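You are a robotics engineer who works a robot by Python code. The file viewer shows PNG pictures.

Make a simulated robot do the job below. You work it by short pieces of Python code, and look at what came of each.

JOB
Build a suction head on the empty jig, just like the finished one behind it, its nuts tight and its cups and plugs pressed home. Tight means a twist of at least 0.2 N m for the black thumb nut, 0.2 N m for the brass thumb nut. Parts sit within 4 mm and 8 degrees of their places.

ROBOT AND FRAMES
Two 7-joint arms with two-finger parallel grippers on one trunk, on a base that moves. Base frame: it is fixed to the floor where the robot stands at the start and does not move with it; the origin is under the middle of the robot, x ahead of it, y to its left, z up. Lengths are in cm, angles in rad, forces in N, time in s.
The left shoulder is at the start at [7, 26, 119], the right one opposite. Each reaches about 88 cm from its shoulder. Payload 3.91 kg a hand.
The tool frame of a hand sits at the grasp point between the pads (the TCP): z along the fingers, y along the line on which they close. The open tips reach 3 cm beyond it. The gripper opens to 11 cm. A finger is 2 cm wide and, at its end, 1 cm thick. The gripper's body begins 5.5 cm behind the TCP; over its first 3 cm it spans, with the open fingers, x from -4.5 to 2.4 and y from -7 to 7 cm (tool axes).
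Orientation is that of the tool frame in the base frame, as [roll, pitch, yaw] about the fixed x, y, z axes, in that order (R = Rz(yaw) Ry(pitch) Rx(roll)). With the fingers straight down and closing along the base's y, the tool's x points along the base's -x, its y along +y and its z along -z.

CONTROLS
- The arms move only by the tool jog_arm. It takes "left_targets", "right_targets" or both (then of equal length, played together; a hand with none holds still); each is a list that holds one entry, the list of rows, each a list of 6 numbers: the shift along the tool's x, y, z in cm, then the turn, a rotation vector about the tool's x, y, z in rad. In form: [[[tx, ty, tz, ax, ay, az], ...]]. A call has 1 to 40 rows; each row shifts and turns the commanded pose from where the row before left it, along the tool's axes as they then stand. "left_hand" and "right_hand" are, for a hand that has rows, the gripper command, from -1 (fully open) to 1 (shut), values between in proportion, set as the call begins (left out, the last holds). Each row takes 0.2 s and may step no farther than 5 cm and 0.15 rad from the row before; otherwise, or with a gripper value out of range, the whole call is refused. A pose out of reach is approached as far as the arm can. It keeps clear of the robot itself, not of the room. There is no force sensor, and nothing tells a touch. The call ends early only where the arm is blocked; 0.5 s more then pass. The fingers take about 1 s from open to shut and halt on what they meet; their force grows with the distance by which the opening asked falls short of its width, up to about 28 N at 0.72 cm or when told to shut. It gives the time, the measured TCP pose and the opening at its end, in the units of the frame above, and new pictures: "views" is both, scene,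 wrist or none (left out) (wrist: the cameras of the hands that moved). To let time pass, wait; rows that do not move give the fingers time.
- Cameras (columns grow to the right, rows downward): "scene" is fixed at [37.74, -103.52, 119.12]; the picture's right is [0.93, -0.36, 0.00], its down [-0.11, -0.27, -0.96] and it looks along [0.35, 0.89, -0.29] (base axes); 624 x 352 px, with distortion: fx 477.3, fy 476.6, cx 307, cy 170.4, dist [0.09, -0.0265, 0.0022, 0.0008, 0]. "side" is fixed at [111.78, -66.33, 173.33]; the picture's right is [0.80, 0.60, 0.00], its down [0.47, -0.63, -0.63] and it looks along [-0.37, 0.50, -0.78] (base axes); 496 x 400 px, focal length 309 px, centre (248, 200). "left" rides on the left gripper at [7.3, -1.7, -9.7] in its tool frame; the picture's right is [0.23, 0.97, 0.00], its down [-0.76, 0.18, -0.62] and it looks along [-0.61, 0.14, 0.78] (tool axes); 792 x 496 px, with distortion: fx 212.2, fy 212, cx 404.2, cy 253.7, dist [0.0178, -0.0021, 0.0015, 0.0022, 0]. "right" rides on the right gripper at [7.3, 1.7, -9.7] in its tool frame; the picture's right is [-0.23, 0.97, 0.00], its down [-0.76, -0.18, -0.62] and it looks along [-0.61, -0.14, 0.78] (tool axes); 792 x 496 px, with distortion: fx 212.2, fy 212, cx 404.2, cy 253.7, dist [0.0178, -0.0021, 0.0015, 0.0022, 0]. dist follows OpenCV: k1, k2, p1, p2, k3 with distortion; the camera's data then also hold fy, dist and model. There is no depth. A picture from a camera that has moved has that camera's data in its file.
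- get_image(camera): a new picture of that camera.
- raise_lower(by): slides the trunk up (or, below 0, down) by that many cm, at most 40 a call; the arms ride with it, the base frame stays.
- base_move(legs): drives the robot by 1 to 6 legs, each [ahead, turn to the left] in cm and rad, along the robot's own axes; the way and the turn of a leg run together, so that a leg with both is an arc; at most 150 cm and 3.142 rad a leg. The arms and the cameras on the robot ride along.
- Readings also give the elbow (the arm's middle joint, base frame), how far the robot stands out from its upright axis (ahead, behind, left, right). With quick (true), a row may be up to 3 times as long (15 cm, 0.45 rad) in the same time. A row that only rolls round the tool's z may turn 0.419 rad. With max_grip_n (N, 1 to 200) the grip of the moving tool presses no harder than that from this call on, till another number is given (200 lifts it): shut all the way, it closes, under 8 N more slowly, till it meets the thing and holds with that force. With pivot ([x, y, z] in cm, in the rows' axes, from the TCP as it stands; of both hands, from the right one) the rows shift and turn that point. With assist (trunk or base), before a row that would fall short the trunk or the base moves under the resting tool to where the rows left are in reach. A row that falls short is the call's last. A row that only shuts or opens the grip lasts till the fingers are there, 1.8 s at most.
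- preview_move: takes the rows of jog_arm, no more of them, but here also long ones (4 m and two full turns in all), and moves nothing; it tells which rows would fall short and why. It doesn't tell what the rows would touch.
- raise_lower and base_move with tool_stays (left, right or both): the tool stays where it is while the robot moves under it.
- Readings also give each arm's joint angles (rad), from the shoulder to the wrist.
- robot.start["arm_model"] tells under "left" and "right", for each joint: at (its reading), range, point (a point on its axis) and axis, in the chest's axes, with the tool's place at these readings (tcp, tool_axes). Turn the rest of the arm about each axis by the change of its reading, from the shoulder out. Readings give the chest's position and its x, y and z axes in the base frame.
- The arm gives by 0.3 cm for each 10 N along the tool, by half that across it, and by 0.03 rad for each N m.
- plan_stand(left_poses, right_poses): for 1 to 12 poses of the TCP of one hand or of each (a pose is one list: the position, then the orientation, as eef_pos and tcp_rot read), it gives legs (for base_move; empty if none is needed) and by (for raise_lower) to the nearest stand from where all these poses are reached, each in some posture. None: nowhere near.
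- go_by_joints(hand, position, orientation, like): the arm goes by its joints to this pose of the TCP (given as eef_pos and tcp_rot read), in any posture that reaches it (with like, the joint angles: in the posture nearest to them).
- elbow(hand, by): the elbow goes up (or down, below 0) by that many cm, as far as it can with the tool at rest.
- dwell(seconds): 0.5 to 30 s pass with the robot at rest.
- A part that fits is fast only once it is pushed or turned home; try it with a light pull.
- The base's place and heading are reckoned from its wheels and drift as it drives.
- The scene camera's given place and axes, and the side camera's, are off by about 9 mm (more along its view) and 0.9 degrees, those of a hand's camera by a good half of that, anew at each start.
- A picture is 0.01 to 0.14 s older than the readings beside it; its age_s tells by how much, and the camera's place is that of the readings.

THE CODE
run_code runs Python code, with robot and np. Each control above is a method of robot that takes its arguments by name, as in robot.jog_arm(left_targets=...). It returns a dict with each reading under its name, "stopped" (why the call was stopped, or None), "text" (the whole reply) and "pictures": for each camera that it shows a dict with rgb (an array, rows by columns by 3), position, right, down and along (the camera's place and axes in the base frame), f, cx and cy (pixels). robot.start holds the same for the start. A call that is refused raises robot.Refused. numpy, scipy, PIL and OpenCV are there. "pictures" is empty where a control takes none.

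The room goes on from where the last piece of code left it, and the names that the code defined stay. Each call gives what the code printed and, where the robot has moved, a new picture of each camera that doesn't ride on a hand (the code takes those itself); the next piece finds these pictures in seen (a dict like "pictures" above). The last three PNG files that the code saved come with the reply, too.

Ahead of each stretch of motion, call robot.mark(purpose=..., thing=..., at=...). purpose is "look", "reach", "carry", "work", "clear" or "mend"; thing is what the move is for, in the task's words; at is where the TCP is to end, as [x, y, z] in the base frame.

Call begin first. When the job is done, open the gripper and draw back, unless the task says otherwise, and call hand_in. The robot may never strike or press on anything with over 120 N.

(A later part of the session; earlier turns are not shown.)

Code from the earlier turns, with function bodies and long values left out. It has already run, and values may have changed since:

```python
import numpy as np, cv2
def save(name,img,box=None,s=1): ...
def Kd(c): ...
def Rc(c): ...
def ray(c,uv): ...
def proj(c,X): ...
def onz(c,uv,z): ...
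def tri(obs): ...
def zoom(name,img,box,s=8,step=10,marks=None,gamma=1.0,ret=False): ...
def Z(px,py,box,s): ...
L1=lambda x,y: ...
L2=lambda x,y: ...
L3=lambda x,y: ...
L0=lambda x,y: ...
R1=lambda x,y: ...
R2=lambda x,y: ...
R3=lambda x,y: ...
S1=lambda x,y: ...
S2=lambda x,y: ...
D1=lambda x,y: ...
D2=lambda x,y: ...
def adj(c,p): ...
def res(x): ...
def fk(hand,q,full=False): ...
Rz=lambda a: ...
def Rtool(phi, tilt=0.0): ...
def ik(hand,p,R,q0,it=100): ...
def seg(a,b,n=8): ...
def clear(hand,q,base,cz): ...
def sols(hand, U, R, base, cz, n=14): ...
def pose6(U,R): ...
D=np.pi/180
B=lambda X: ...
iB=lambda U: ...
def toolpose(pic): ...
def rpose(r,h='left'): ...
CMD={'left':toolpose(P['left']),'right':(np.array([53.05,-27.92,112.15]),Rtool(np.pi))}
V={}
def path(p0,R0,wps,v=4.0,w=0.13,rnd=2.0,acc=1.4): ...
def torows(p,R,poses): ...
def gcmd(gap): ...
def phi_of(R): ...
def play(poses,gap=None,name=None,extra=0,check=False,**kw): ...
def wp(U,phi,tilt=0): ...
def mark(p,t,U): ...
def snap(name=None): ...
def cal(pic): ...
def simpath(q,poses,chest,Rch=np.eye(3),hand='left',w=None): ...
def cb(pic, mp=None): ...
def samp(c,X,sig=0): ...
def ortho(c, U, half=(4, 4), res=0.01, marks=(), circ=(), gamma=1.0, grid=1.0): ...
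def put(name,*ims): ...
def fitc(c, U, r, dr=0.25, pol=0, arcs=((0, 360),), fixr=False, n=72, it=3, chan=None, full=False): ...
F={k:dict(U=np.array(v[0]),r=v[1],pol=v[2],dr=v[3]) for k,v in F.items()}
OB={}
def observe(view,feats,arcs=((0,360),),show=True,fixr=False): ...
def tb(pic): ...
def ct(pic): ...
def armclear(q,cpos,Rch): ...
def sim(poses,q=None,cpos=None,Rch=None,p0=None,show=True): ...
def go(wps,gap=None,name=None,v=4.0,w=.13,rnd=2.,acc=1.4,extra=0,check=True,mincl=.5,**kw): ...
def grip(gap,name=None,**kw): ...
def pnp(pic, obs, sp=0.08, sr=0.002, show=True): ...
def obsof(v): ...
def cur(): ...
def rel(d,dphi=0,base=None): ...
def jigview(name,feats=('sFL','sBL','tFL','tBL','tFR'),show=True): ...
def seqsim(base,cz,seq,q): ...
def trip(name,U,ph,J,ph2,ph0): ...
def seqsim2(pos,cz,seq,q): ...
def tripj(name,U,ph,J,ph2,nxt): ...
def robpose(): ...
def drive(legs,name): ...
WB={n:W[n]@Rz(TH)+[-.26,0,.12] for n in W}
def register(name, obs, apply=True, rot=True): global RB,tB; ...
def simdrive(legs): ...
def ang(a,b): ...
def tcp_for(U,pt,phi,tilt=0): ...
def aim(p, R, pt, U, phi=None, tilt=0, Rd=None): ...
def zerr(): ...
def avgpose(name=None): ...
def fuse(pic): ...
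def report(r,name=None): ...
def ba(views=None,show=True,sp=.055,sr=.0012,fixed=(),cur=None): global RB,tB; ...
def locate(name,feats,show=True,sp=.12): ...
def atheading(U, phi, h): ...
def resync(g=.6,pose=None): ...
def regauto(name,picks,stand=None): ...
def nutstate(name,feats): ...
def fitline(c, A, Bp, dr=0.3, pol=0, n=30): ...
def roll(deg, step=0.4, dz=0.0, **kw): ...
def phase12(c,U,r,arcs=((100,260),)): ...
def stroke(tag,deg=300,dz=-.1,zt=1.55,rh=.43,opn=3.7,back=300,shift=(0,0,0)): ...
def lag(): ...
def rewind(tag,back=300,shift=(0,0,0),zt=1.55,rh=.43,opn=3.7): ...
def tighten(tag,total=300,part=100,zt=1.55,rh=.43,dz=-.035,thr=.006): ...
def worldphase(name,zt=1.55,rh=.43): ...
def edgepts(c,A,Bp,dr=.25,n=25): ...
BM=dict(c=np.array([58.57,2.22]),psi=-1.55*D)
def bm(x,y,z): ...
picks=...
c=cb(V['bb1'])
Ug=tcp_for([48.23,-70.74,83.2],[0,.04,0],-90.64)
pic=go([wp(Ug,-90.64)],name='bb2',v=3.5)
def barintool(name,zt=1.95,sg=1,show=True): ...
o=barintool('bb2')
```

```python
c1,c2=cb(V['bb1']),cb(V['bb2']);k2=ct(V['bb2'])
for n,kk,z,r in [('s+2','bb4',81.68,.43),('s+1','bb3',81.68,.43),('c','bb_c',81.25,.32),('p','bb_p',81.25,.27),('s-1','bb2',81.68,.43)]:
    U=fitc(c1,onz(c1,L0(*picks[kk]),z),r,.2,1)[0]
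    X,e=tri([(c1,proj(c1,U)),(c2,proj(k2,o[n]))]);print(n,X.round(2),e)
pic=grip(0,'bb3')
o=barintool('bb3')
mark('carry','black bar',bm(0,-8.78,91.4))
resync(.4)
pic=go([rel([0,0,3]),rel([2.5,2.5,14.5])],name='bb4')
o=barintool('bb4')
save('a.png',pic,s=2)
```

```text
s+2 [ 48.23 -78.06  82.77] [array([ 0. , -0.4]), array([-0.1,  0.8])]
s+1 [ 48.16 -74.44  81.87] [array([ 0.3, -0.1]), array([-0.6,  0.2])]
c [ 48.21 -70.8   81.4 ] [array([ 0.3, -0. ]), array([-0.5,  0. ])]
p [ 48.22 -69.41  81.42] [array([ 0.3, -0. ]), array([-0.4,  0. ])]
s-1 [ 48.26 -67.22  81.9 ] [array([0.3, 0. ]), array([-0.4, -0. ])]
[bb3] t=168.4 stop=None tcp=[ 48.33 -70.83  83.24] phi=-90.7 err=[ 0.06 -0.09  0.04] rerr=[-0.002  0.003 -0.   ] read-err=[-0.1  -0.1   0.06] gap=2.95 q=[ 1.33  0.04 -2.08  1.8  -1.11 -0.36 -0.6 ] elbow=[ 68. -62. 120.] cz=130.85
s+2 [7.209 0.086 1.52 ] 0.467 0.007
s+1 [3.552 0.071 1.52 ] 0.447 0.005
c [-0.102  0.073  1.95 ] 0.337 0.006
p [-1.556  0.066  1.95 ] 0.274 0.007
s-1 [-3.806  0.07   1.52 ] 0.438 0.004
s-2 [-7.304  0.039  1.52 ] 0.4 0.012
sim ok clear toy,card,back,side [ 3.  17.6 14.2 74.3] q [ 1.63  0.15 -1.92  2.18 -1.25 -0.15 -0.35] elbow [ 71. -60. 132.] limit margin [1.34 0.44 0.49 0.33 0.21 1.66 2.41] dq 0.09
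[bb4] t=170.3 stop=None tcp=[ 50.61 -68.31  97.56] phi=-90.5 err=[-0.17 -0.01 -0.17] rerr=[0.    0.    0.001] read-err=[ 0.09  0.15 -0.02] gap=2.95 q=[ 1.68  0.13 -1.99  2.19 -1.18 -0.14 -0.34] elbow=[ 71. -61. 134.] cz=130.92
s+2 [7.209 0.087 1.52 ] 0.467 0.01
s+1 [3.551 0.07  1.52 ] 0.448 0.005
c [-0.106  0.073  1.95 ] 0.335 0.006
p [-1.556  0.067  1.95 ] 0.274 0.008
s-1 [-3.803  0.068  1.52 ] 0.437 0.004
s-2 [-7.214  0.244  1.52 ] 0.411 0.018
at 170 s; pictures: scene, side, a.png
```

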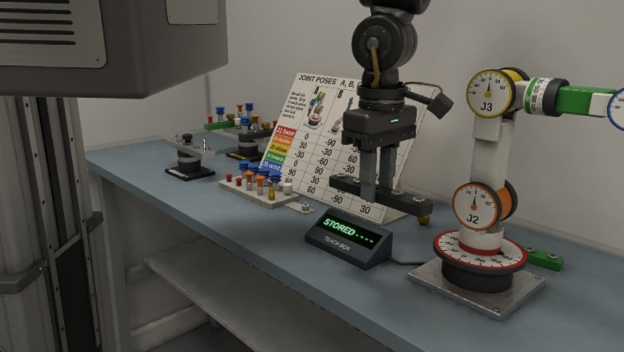

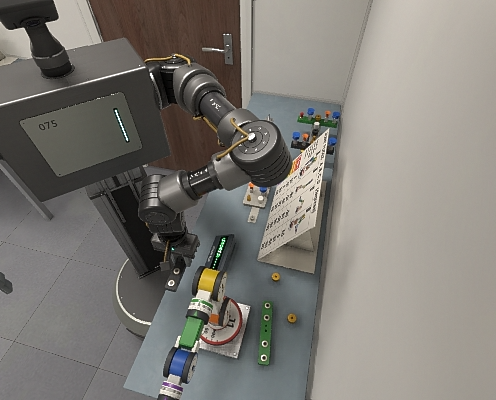

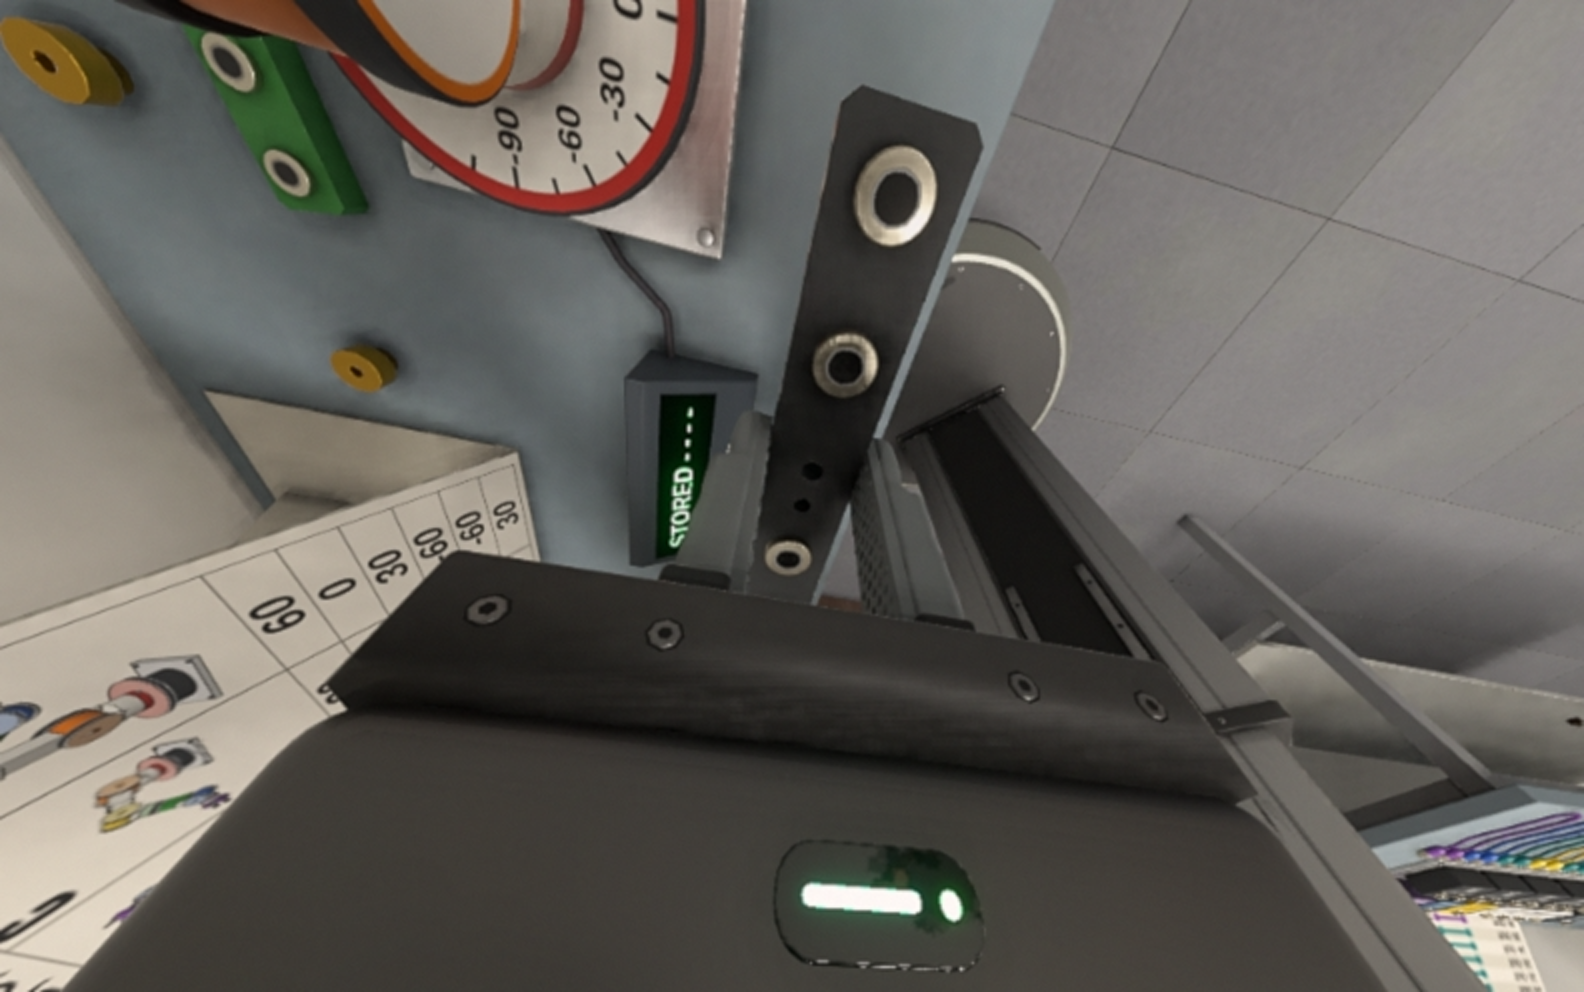

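```python
pic=drive([[0,float(5*D-robpose()[2])]],'bb5')
resync(.5)
U,R=cur();ph0=np.degrees(np.arctan2(R[1,0],R[0,0]));print(U,ph0)
save('a.png',pic,s=2)
wps=[wp([56.5,-25,98.5],ph0+105),wp([58.3,-11.5,96.5],178.5)]
ps=path(*CMD['left'],wps,4.,.14,2.,1.4);print(len(ps));sim(ps)
print(robot.preview_move(left_targets=[torows(*CMD['left'],ps)[:40]])['text'])
```

```text
end 19.3 -47.8 5.0 left clear [ 3.1 16.6 13.3 55.5] right clear [ 5.3 27.6 22.1]
[bb5] t=173.4 stop=None tcp=[ 54.79 -35.95  97.66] phi=-39.0 err=[-0.23  0.02 -0.07] rerr=[-0.003  0.001 -0.   ] read-err=[ 0.07 -0.11  0.05] gap=2.95 q=[ 1.68  0.13 -1.99  2.19 -1.18 -0.14 -0.34] elbow=[ 61. -16. 134.] cz=130.9
[35.85, -37.76, 0.499] [ 19.453 -47.922   0.098]
[ 54.917 -35.985  97.706] -38.97890189700089
30
sim ok clear toy,card,back,side [31.7 16.3 24.3 31.9] q [ 1.67  0.84 -2.05  2.11 -1.19 -0.14  2.67] elbow [ 48.   8. 132.] limit margin [1.27 0.54 0.51 0.26 0.27 1.85 0.33] dq 0.03
every row is in reach
at 173 s; pictures: scene, side, a.png
```

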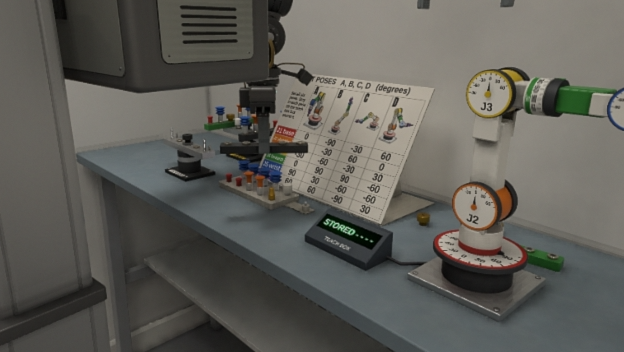

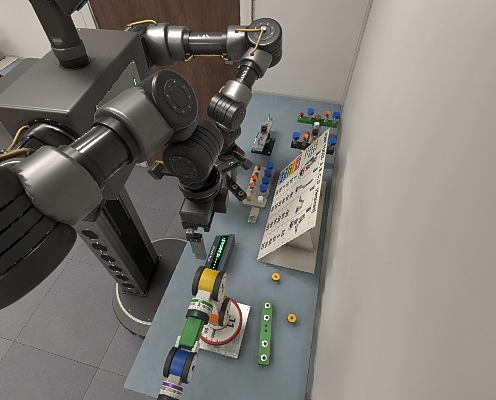

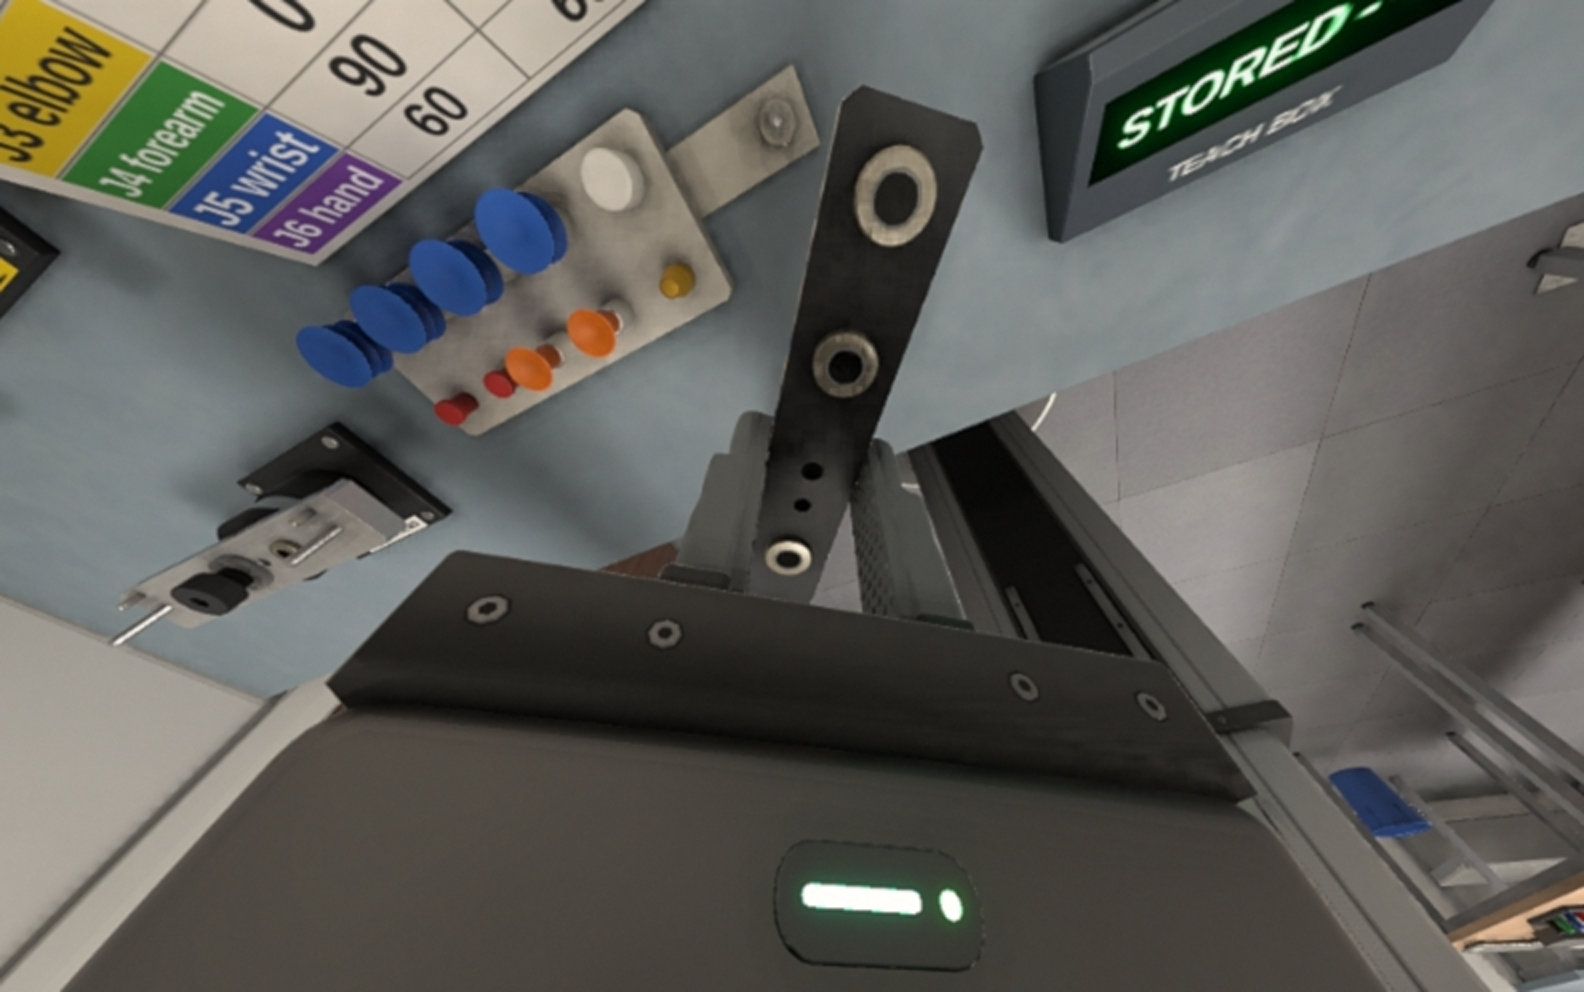

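```python
c=cb(V['bb5'])
for n in ['sBR','sBL','sFR']: print(n,(proj(c,F[n]['U'])*2+.5).round(1))
register('bb5',[(F['sBR']['U'],L0(331,441)),(F['sBL']['U'],L0(253,489)),(F['sFR']['U'],L0(428,517))],rot=False)
U,R=cur();ph0=np.degrees(np.arctan2(R[1,0],R[0,0]));print(U,ph0,bm(0,-8.78,91.08))
pic=go([wp([56.5,-25,98.3],ph0+105),wp([58.3,-10.6,95.6],178.5)],w=.14,name='bb6')
save('a.png',pic,s=2)
```

```text
sBR [331.3 446.8]
sBL [254.7 493.6]
sFR [427.1 519. ]
register [ 0.261 -0.546 -0.001 -0.    -0.024  0.033  0.     0.001  0.   ] res [[-0.0, 0.2], [0.1, 0.0], [-0.1, -1.0]]
[ 54.679 -35.442  97.706] -38.94162767033615 [58.323 -6.537 91.08 ]
sim ok clear toy,card,back,side [32.2 16.  24.5 31.3] q [ 1.65  0.85 -2.05  2.08 -1.18 -0.16  2.64] elbow [ 48.   8. 132.] limit margin [1.28 0.54 0.52 0.27 0.27 1.84 0.36] dq 0.03
[bb6] t=179.8 stop=None tcp=[ 58.09 -10.56  95.44] phi=178.3 err=[-0.21  0.04 -0.16] rerr=[-0.003 -0.003 -0.004] read-err=[-0.04 -0.02  0.09] gap=2.95 q=[ 1.64  0.85 -2.03  2.09 -1.19 -0.16  2.64] elbow=[ 48.   9. 131.] cz=130.98
at 180 s; pictures: scene, side, a.png
```

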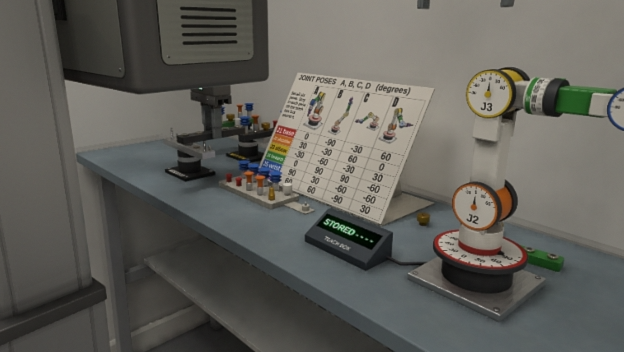

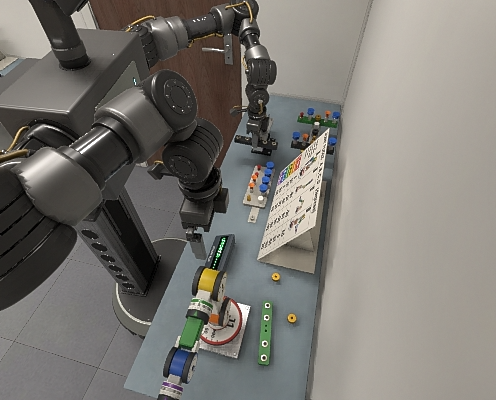

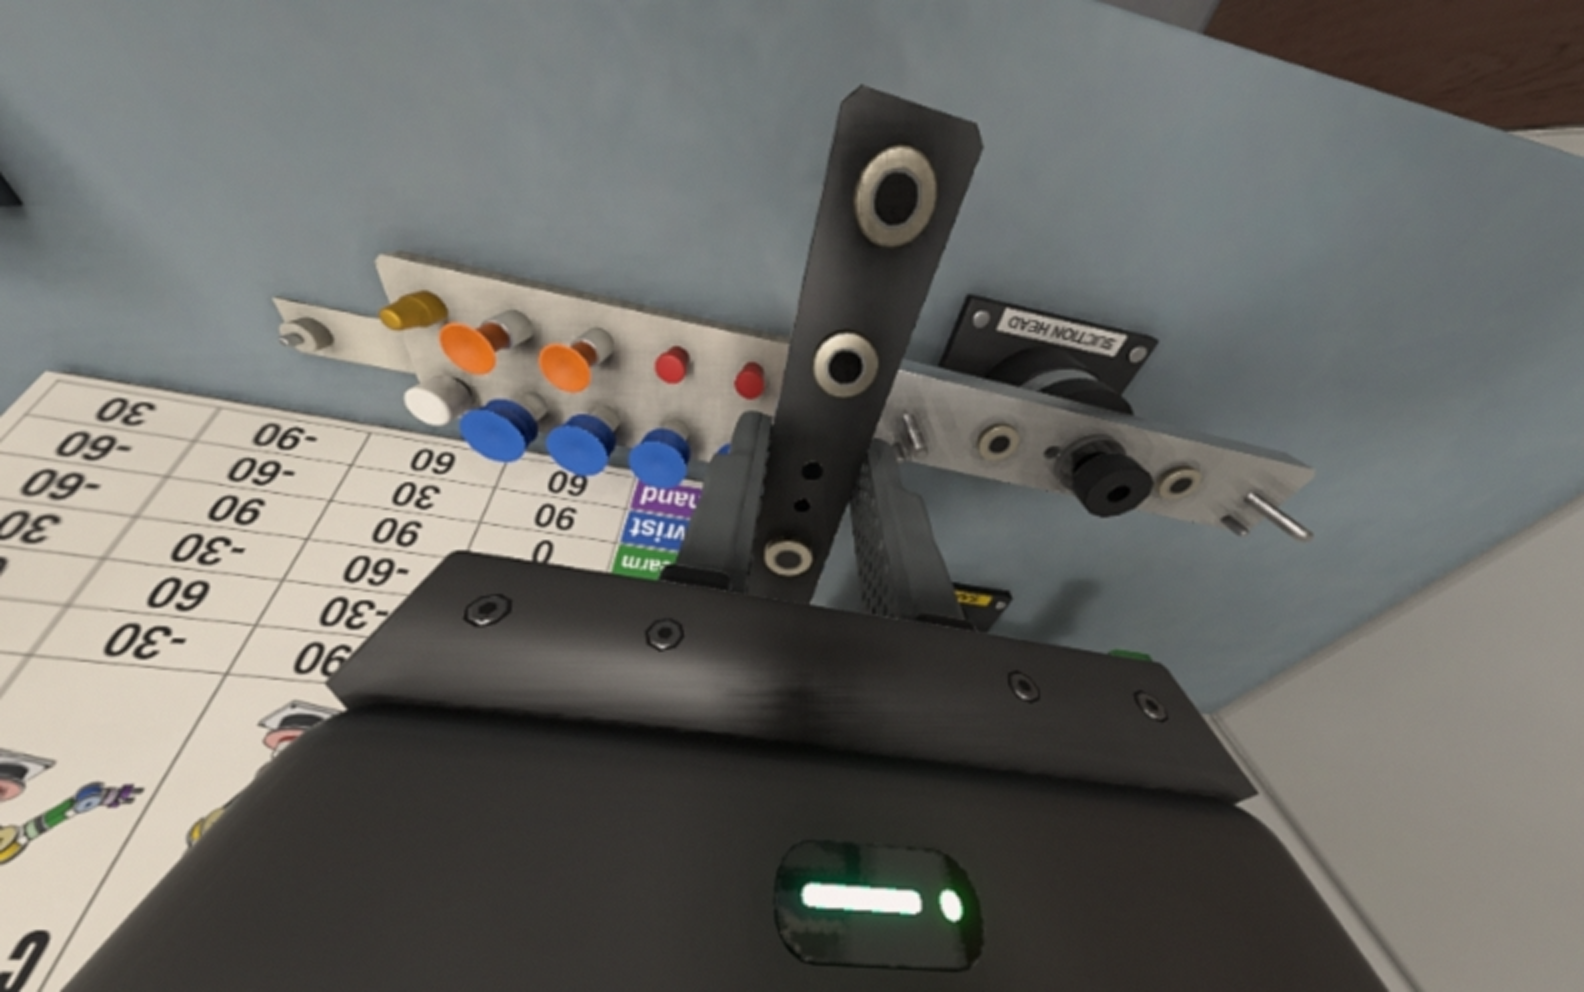

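```python
print(bm(0,4.6,88.5),bm(0,-4.6,88.5))
regauto('bb6',{'sFR':(981,319),'sFL':(1138,354),'kR':(998,441),'kL':(1181,483)})
c,p,R=locate('bb6',['sFR','sFL','kR','kL'])
observe('bb6',['sFR','sFL','kR','kL'])
mk=[bm(0,-8.78,91.08),bm(0,-8.78,88.1),bm(1.4,-8.78,89.25),bm(1.4,-8.78,88.1),bm(0,8.78,91.08),bm(0,8.78,88.1),bm(1.4,8.78,89.25),bm(1.4,8.78,88.1),bm(0,4.6,88.5),bm(0,-4.6,88.5),bm(0,0,90.76)]
zoom('a.png',V['bb6'],(425,180,525,250),s=12,marks=proj(c,np.array(mk)))
zoom('b.png',V['bb6'],(560,210,670,285),s=12,marks=proj(c,np.array(mk)))
print(barintool('bb6'))
```

```text
[58.684  6.838 88.5  ] [58.436 -2.358 88.5  ]
register [-0.185  0.267  0.002 -0.001  0.04  -0.06   0.001  0.     0.   ] res [[-0.1, -0.6], [0.0, -0.8], [0.2, 1.1], [-0.1, 0.3]]
register [ 0.06   0.038 -0.004 -0.     0.021 -0.028  0.     0.001  0.   ] res [[0.1, -0.0], [0.2, -0.1], [-0.2, 0.1], [-0.1, 0.1]]
pnp [-0.019  0.037 -0.036  0.001  0.001  0.001] res [[0.2, 0.0], [0.1, -0.1], [-0.2, 0.1], [-0.1, 0.0]] tool [ 58.22  -10.884  95.526] phi 178.42 z axis [ 0.001 -0.003 -1.   ]
bb6 sFR [55.043 -2.434 81.064] 0.414 0.007 d [ 0.01 -0.04]
bb6 sFL [55.005  6.74  81.06 ] 0.42 0.009 d [ 0.02 -0.06]
bb6 kR [58.415 -2.377 88.5  ] 0.434 0.004 d [-0.02 -0.02]
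bb6 kL [58.665  6.779 88.5  ] 0.441 0.007 d [-0.02 -0.06]
s+2 [7.225 0.069 1.52 ] 0.454 0.004
s+1 [3.556 0.065 1.52 ] 0.45 0.004
c [-0.102  0.069  1.95 ] 0.341 0.006
p [-1.565  0.064  1.95 ] 0.269 0.009
s-1 [-3.814  0.077  1.52 ] 0.492 0.005
s-2 [-7.177 -0.053  1.52 ] 0.349 0.017
{'s+2': array([7.225, 0.069, 1.52 ]), 's+1': array([3.556, 0.065, 1.52 ]), 'c': array([-0.102,  0.069,  1.95 ]), 'p': array([-1.565,  0.064,  1.95 ]), 's-1': array([-3.814,  0.077,  1.52 ]), 's-2': array([-7.177, -0.053,  1.52 ])}
at 180 s; pictures: a.png, b.png
```

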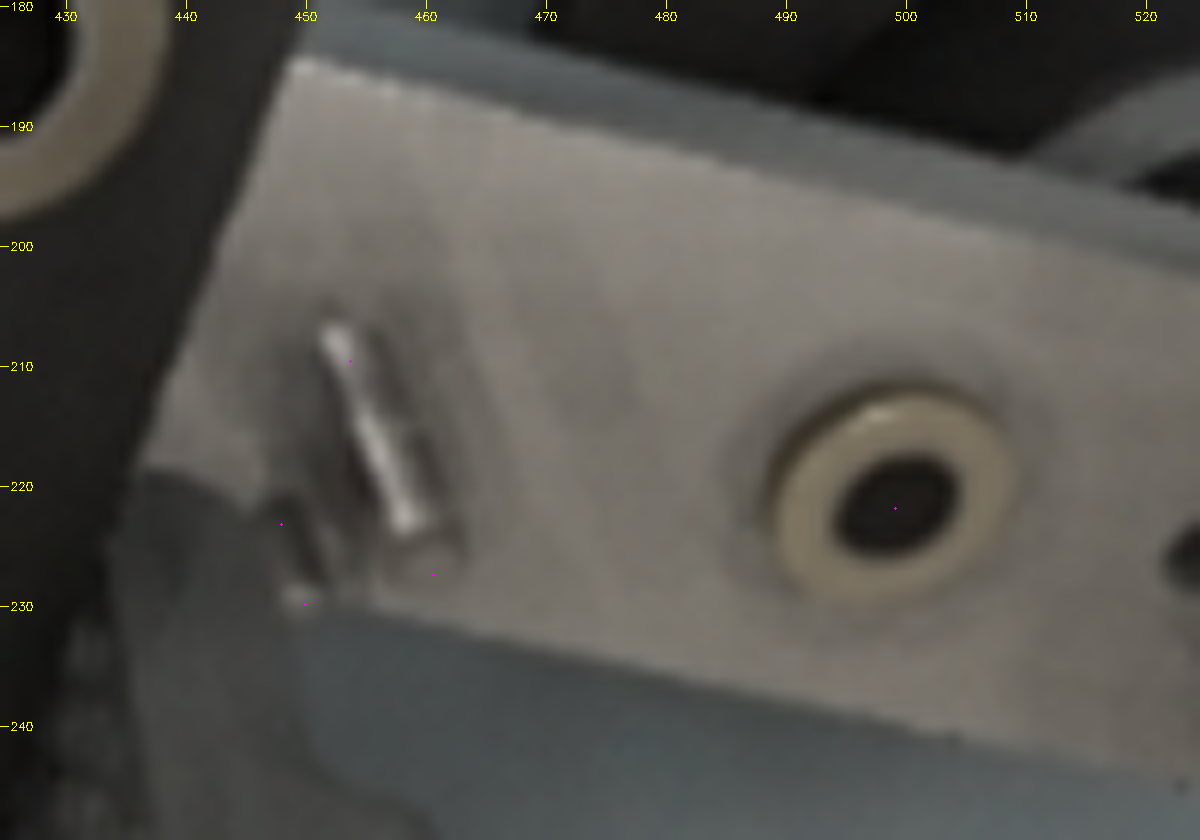

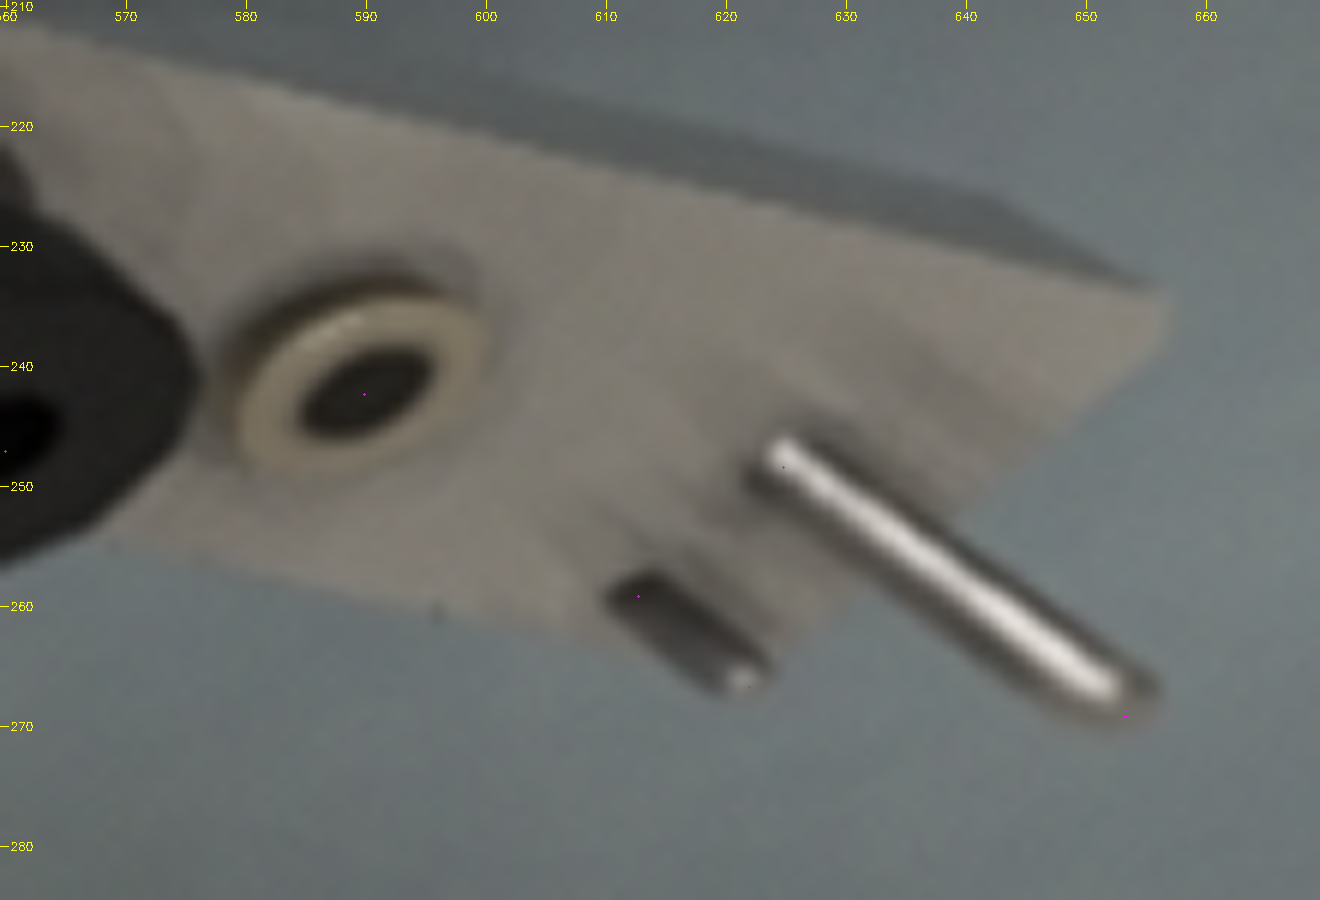

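```python
HB=np.array([0.02,0.035,3.27])
ST=bm(-.02,-8.78,91.08)
phiB=180+BM['psi']/D
pic=go([aim(p,R,HB,ST+[0,0,.45],phiB)],name='bb7',v=2.5)
c,p,R=locate('bb7',['sFR','sFL','kR','kL'])
print('hole',p+R@HB,'err',p+R@HB-ST)
save('a.png',pic,s=2)
```

```text
sim ok clear toy,card,back,side [57.  15.9 27.  29.4] q [ 1.63  0.94 -2.05  2.01 -1.17 -0.15  2.48] elbow [ 45.  10. 131.] limit margin [1.33 1.26 0.52 0.44 0.28 1.85 0.38] dq 0.03
[bb7] t=181.0 stop=None tcp=[58.46 -6.6  94.78] phi=178.6 err=[-0.1  -0.02 -0.1 ] rerr=[-0.002 -0.002  0.   ] read-err=[-0.02  0.05  0.17] gap=2.95 q=[ 1.64  0.94 -2.06  2.02 -1.16 -0.14  2.48] elbow=[ 45.  10. 131.] cz=130.91
pnp [-0.019 -0.136 -0.081  0.     0.001 -0.001] res [[-0.6, 3.1], [0.4, -0.1], [0.0, -0.0], [-0.0, -0.0]] tool [58.294 -6.625 94.842] phi 178.73 z axis [-0.     0.001 -1.   ]
hole [58.274 -6.588 91.572] err [-0.028 -0.051  0.492]
at 181 s; pictures: scene, side, a.png
```

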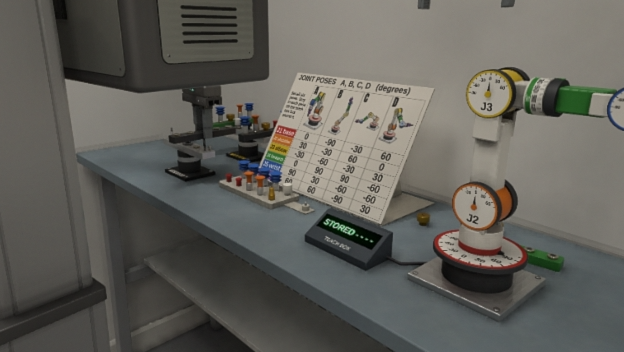

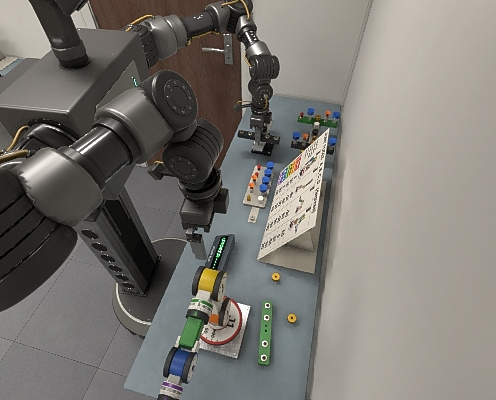

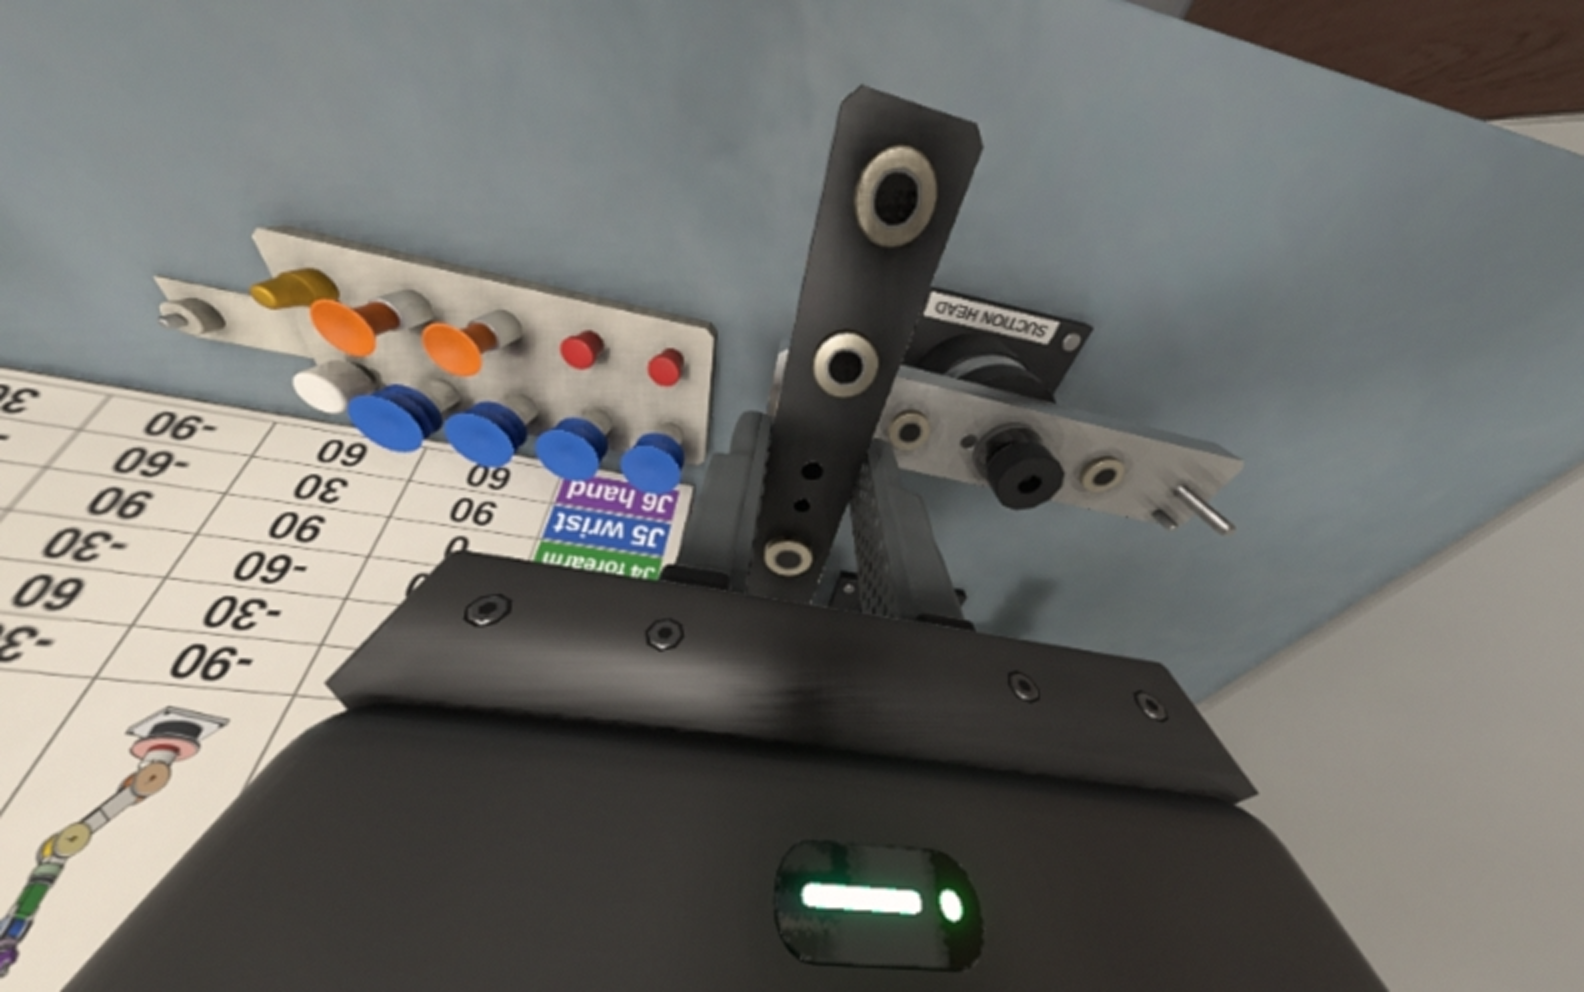

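```python
c6,p6,R6=locate('bb6',['sFR','sFL','kR','kL'],show=False)
for n,px,z,r in [('red1',(749,381),83.2,.65),('red2',(671,366),83.2,.65)]:
    U=onz(c6,L0(*px),z);o=fitc(c6,U,r,.25,-1,chan=(1,-.5,-.5),arcs=((-80,80),(100,260)));print(n,o)
put('a.png',ortho(c6,[62.5,-22,83.2],half=(6,12),res=.02))
del OB[('bb7','sFR')]
c,p,R=pnp(V['bb7'],obsof('bb7'),sp=.12,sr=.0012)
print('hole',p+R@HB,'err',p+R@HB-ST)
put('b.png',ortho(c,[62.5,-22,83.2],half=(6,12),res=.02))
```

```text
red1 (array([ 60.279, -13.866,  83.2  ]), np.float64(0.77), 0.009)
red2 (array([ 60.301, -18.034,  83.2  ]), np.float64(0.774), 0.016)
pnp [-0.019 -0.13  -0.091  0.001  0.001  0.   ] res [[0.2, -0.1], [-0.0, 0.1], [-0.1, -0.0]] tool [58.284 -6.628 94.847] phi 178.68 z axis [-0.001  0.001 -1.   ]
hole [58.26  -6.59  91.577] err [-0.042 -0.053  0.497]
at 181 s; pictures: a.png, b.png
```

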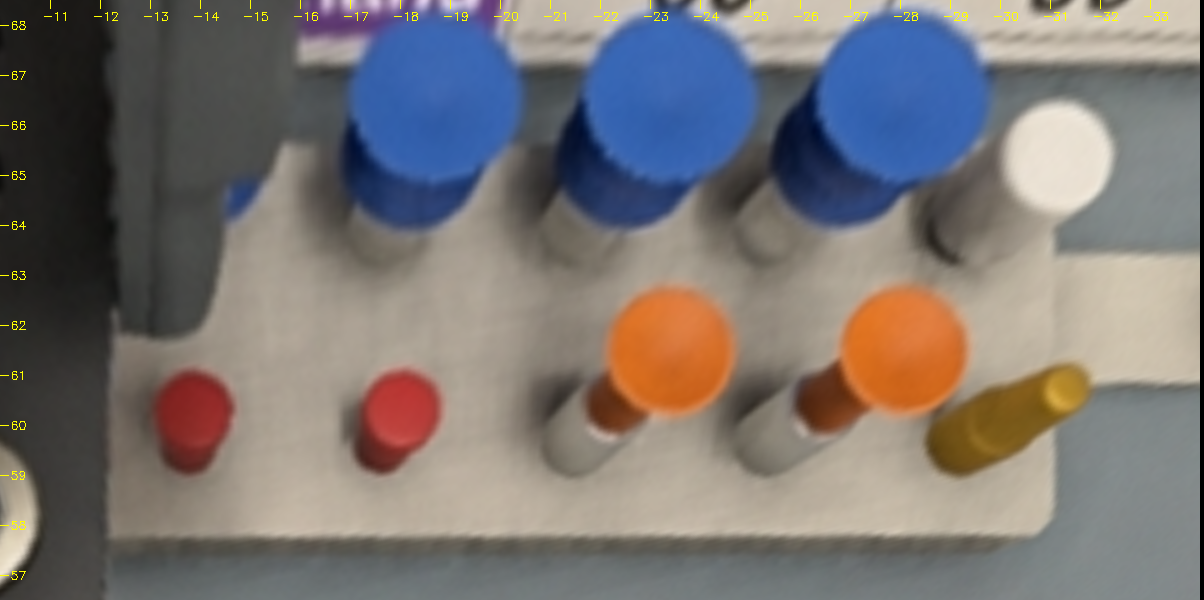

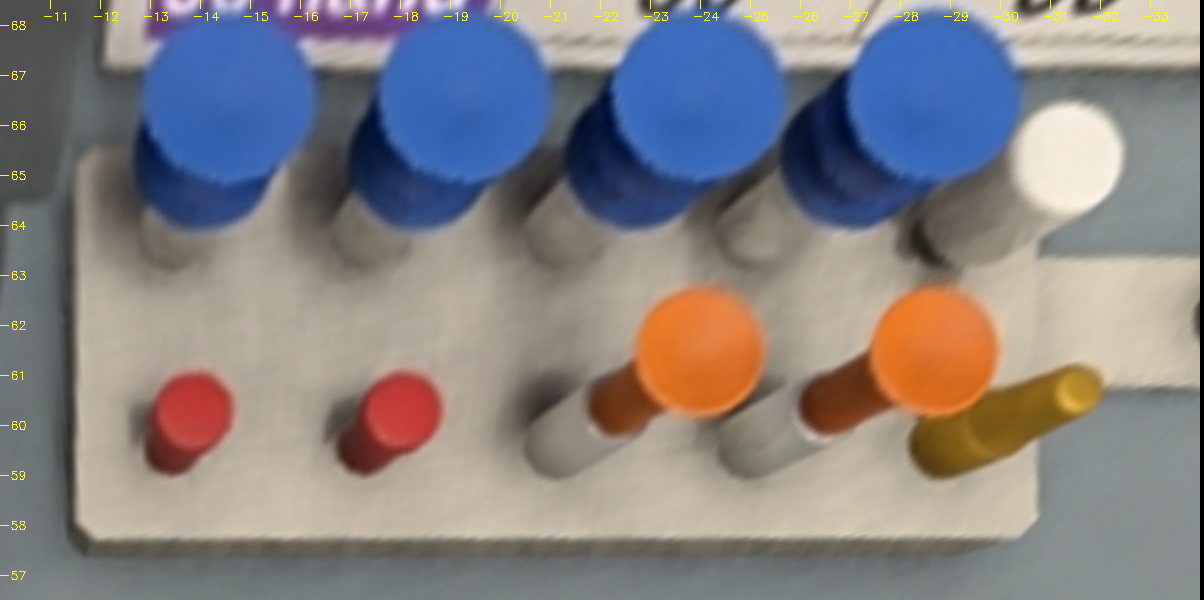

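```python
F['red1']=dict(U=np.array([60.279,-13.866,83.2]),r=.77,pol=0,dr=.2)
F['red2']=dict(U=np.array([60.301,-18.034,83.2]),r=.77,pol=0,dr=.2)
FE=['sFL','kR','kL','red1','red2']
c,p,R=locate('bb7',FE);e=p+R@HB-ST;print(e)
pic=play([rel([-e[0],-e[1],-.2],-.2),rel([-e[0],-e[1],-.55],-.2),rel([-e[0],-e[1],-.9],-.2)],name='bb8')
c,p,R=locate('bb8',FE);print('err',p+R@HB-ST,'zerr',zerr())
o=barintool('bb8')
```

```text
pnp [-0.02  -0.133 -0.061  0.001  0.001  0.   ] res [[0.2, -0.1], [-0.1, 0.1], [-0.1, 0.0], [0.0, -0.1], [0.0, 0.1]] tool [58.296 -6.618 94.82 ] phi 178.69 z axis [-0.002  0.001 -1.   ]
[-0.03  -0.042  0.47 ]
[bb8] t=182.0 stop=None tcp=[58.44 -6.51 93.93] phi=178.6 err=[-0.14  0.04 -0.05] rerr=[-0.001 -0.003  0.003] read-err=[ 0.05 -0.06 -0.02] gap=2.95 q=[ 1.62  0.94 -2.06  2.   -1.14 -0.16  2.47] elbow=[ 45.  10. 131.] cz=130.99
pnp [-0.086 -0.075 -0.025  0.002  0.     0.   ] res [[0.2, -0.1], [-0.0, 0.1], [-0.1, -0.0], [-0.0, -0.1], [0.0, 0.1]] tool [58.39  -6.642 93.88 ] phi 178.63 z axis [-0.001  0.001 -1.   ]
err [ 0.067 -0.067 -0.47 ] zerr -0.05541506355295667
s+2 [7.224 0.068 1.52 ] 0.453 0.004
s+1 [3.558 0.065 1.52 ] 0.45 0.005
c [-0.11   0.068  1.95 ] 0.337 0.005
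p [-1.565  0.066  1.95 ] 0.271 0.007
s-1 [-3.81   0.083  1.52 ] 0.488 0.005
s-2 [-7.236  0.046  1.52 ] 0.41 0.016
at 182 s; pictures: scene, side
```

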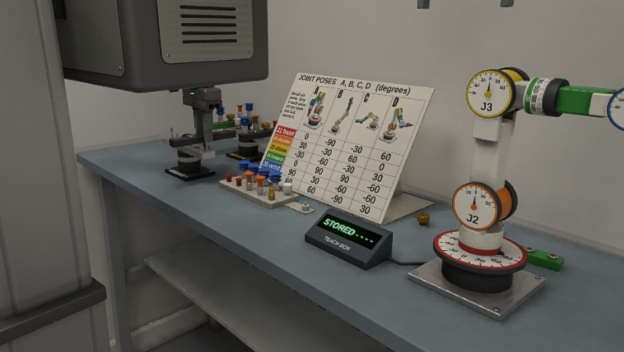

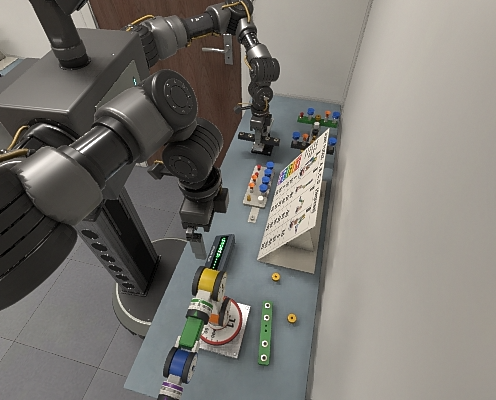

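```python
pic=play([rel([-.02,.01,-z]) for z in (.4,1.0,1.5,1.8)],name='bb9')
c,p,R=locate('bb9',FE);hb=p+R@HB;print('hole',hb,'err',hb-ST,'zerr',zerr())
if zerr()<.12:
    dz=hb[2]-88.1+.3
    pic=play([rel([0,0,-dz*f]) for f in (.4,.8,1.)],name='bb10')
    c,p,R=locate('bb10',FE);hb=p+R@HB;print('hole',hb,'err',hb-ST,'zerr',zerr())
    o=barintool('bb10')
save('a.png',pic,s=2)
```

```text
[bb9] t=183.1 stop=None tcp=[58.33 -6.56 92.11] phi=178.7 err=[-0.23 -0.02 -0.07] rerr=[-0.002 -0.001  0.004] read-err=[0.16 0.03 0.15] gap=2.95 q=[ 1.57  0.93 -2.06  1.97 -1.11 -0.18  2.44] elbow=[ 46.  10. 129.] cz=130.99
pnp [-0.032 -0.042 -0.015  0.001  0.     0.   ] res [[0.3, -0.0], [0.0, -0.0], [-0.2, 0.0], [-0.0, -0.1], [0.0, 0.1]] tool [58.369 -6.585 92.165] phi 178.64 z axis [-0.001  0.    -1.   ]
hole [58.346 -6.549 88.895] err [ 0.043 -0.012 -2.185] zerr 0.010196030376846466
[bb10] t=184.2 stop=None tcp=[58.47 -6.54 91.3 ] phi=178.6 err=[-0.09 -0.    0.22] rerr=[ 0.001 -0.001  0.003] read-err=[-0.15 -0.09  0.07] gap=2.95 q=[ 1.55  0.92 -2.07  1.95 -1.1  -0.2   2.44] elbow=[ 46.  10. 129.] cz=130.92
pnp [-0.007 -0.081 -0.003  0.001 -0.001 -0.001] res [[0.1, -0.0], [0.7, 0.7], [-1.0, -0.8], [-0.2, -0.1], [0.0, 0.0]] tool [58.322 -6.623 91.274] phi 178.61 z axis [-0.002  0.001 -1.   ]
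hole [58.298 -6.585 88.005] err [-0.005 -0.049 -3.075] zerr 0.25410355544497065
s+2 [7.226 0.068 1.52 ] 0.453 0.005
s+1 [3.557 0.065 1.52 ] 0.451 0.005
c [0.086 0.128 1.95 ] 0.222 0.027
p [-1.585  0.062  1.95 ] 0.259 0.006
s-1 [-3.81   0.083  1.52 ] 0.489 0.005
s-2 [-7.175  0.093  1.52 ] 0.275 0.011
at 184 s; pictures: scene, side, a.png
```

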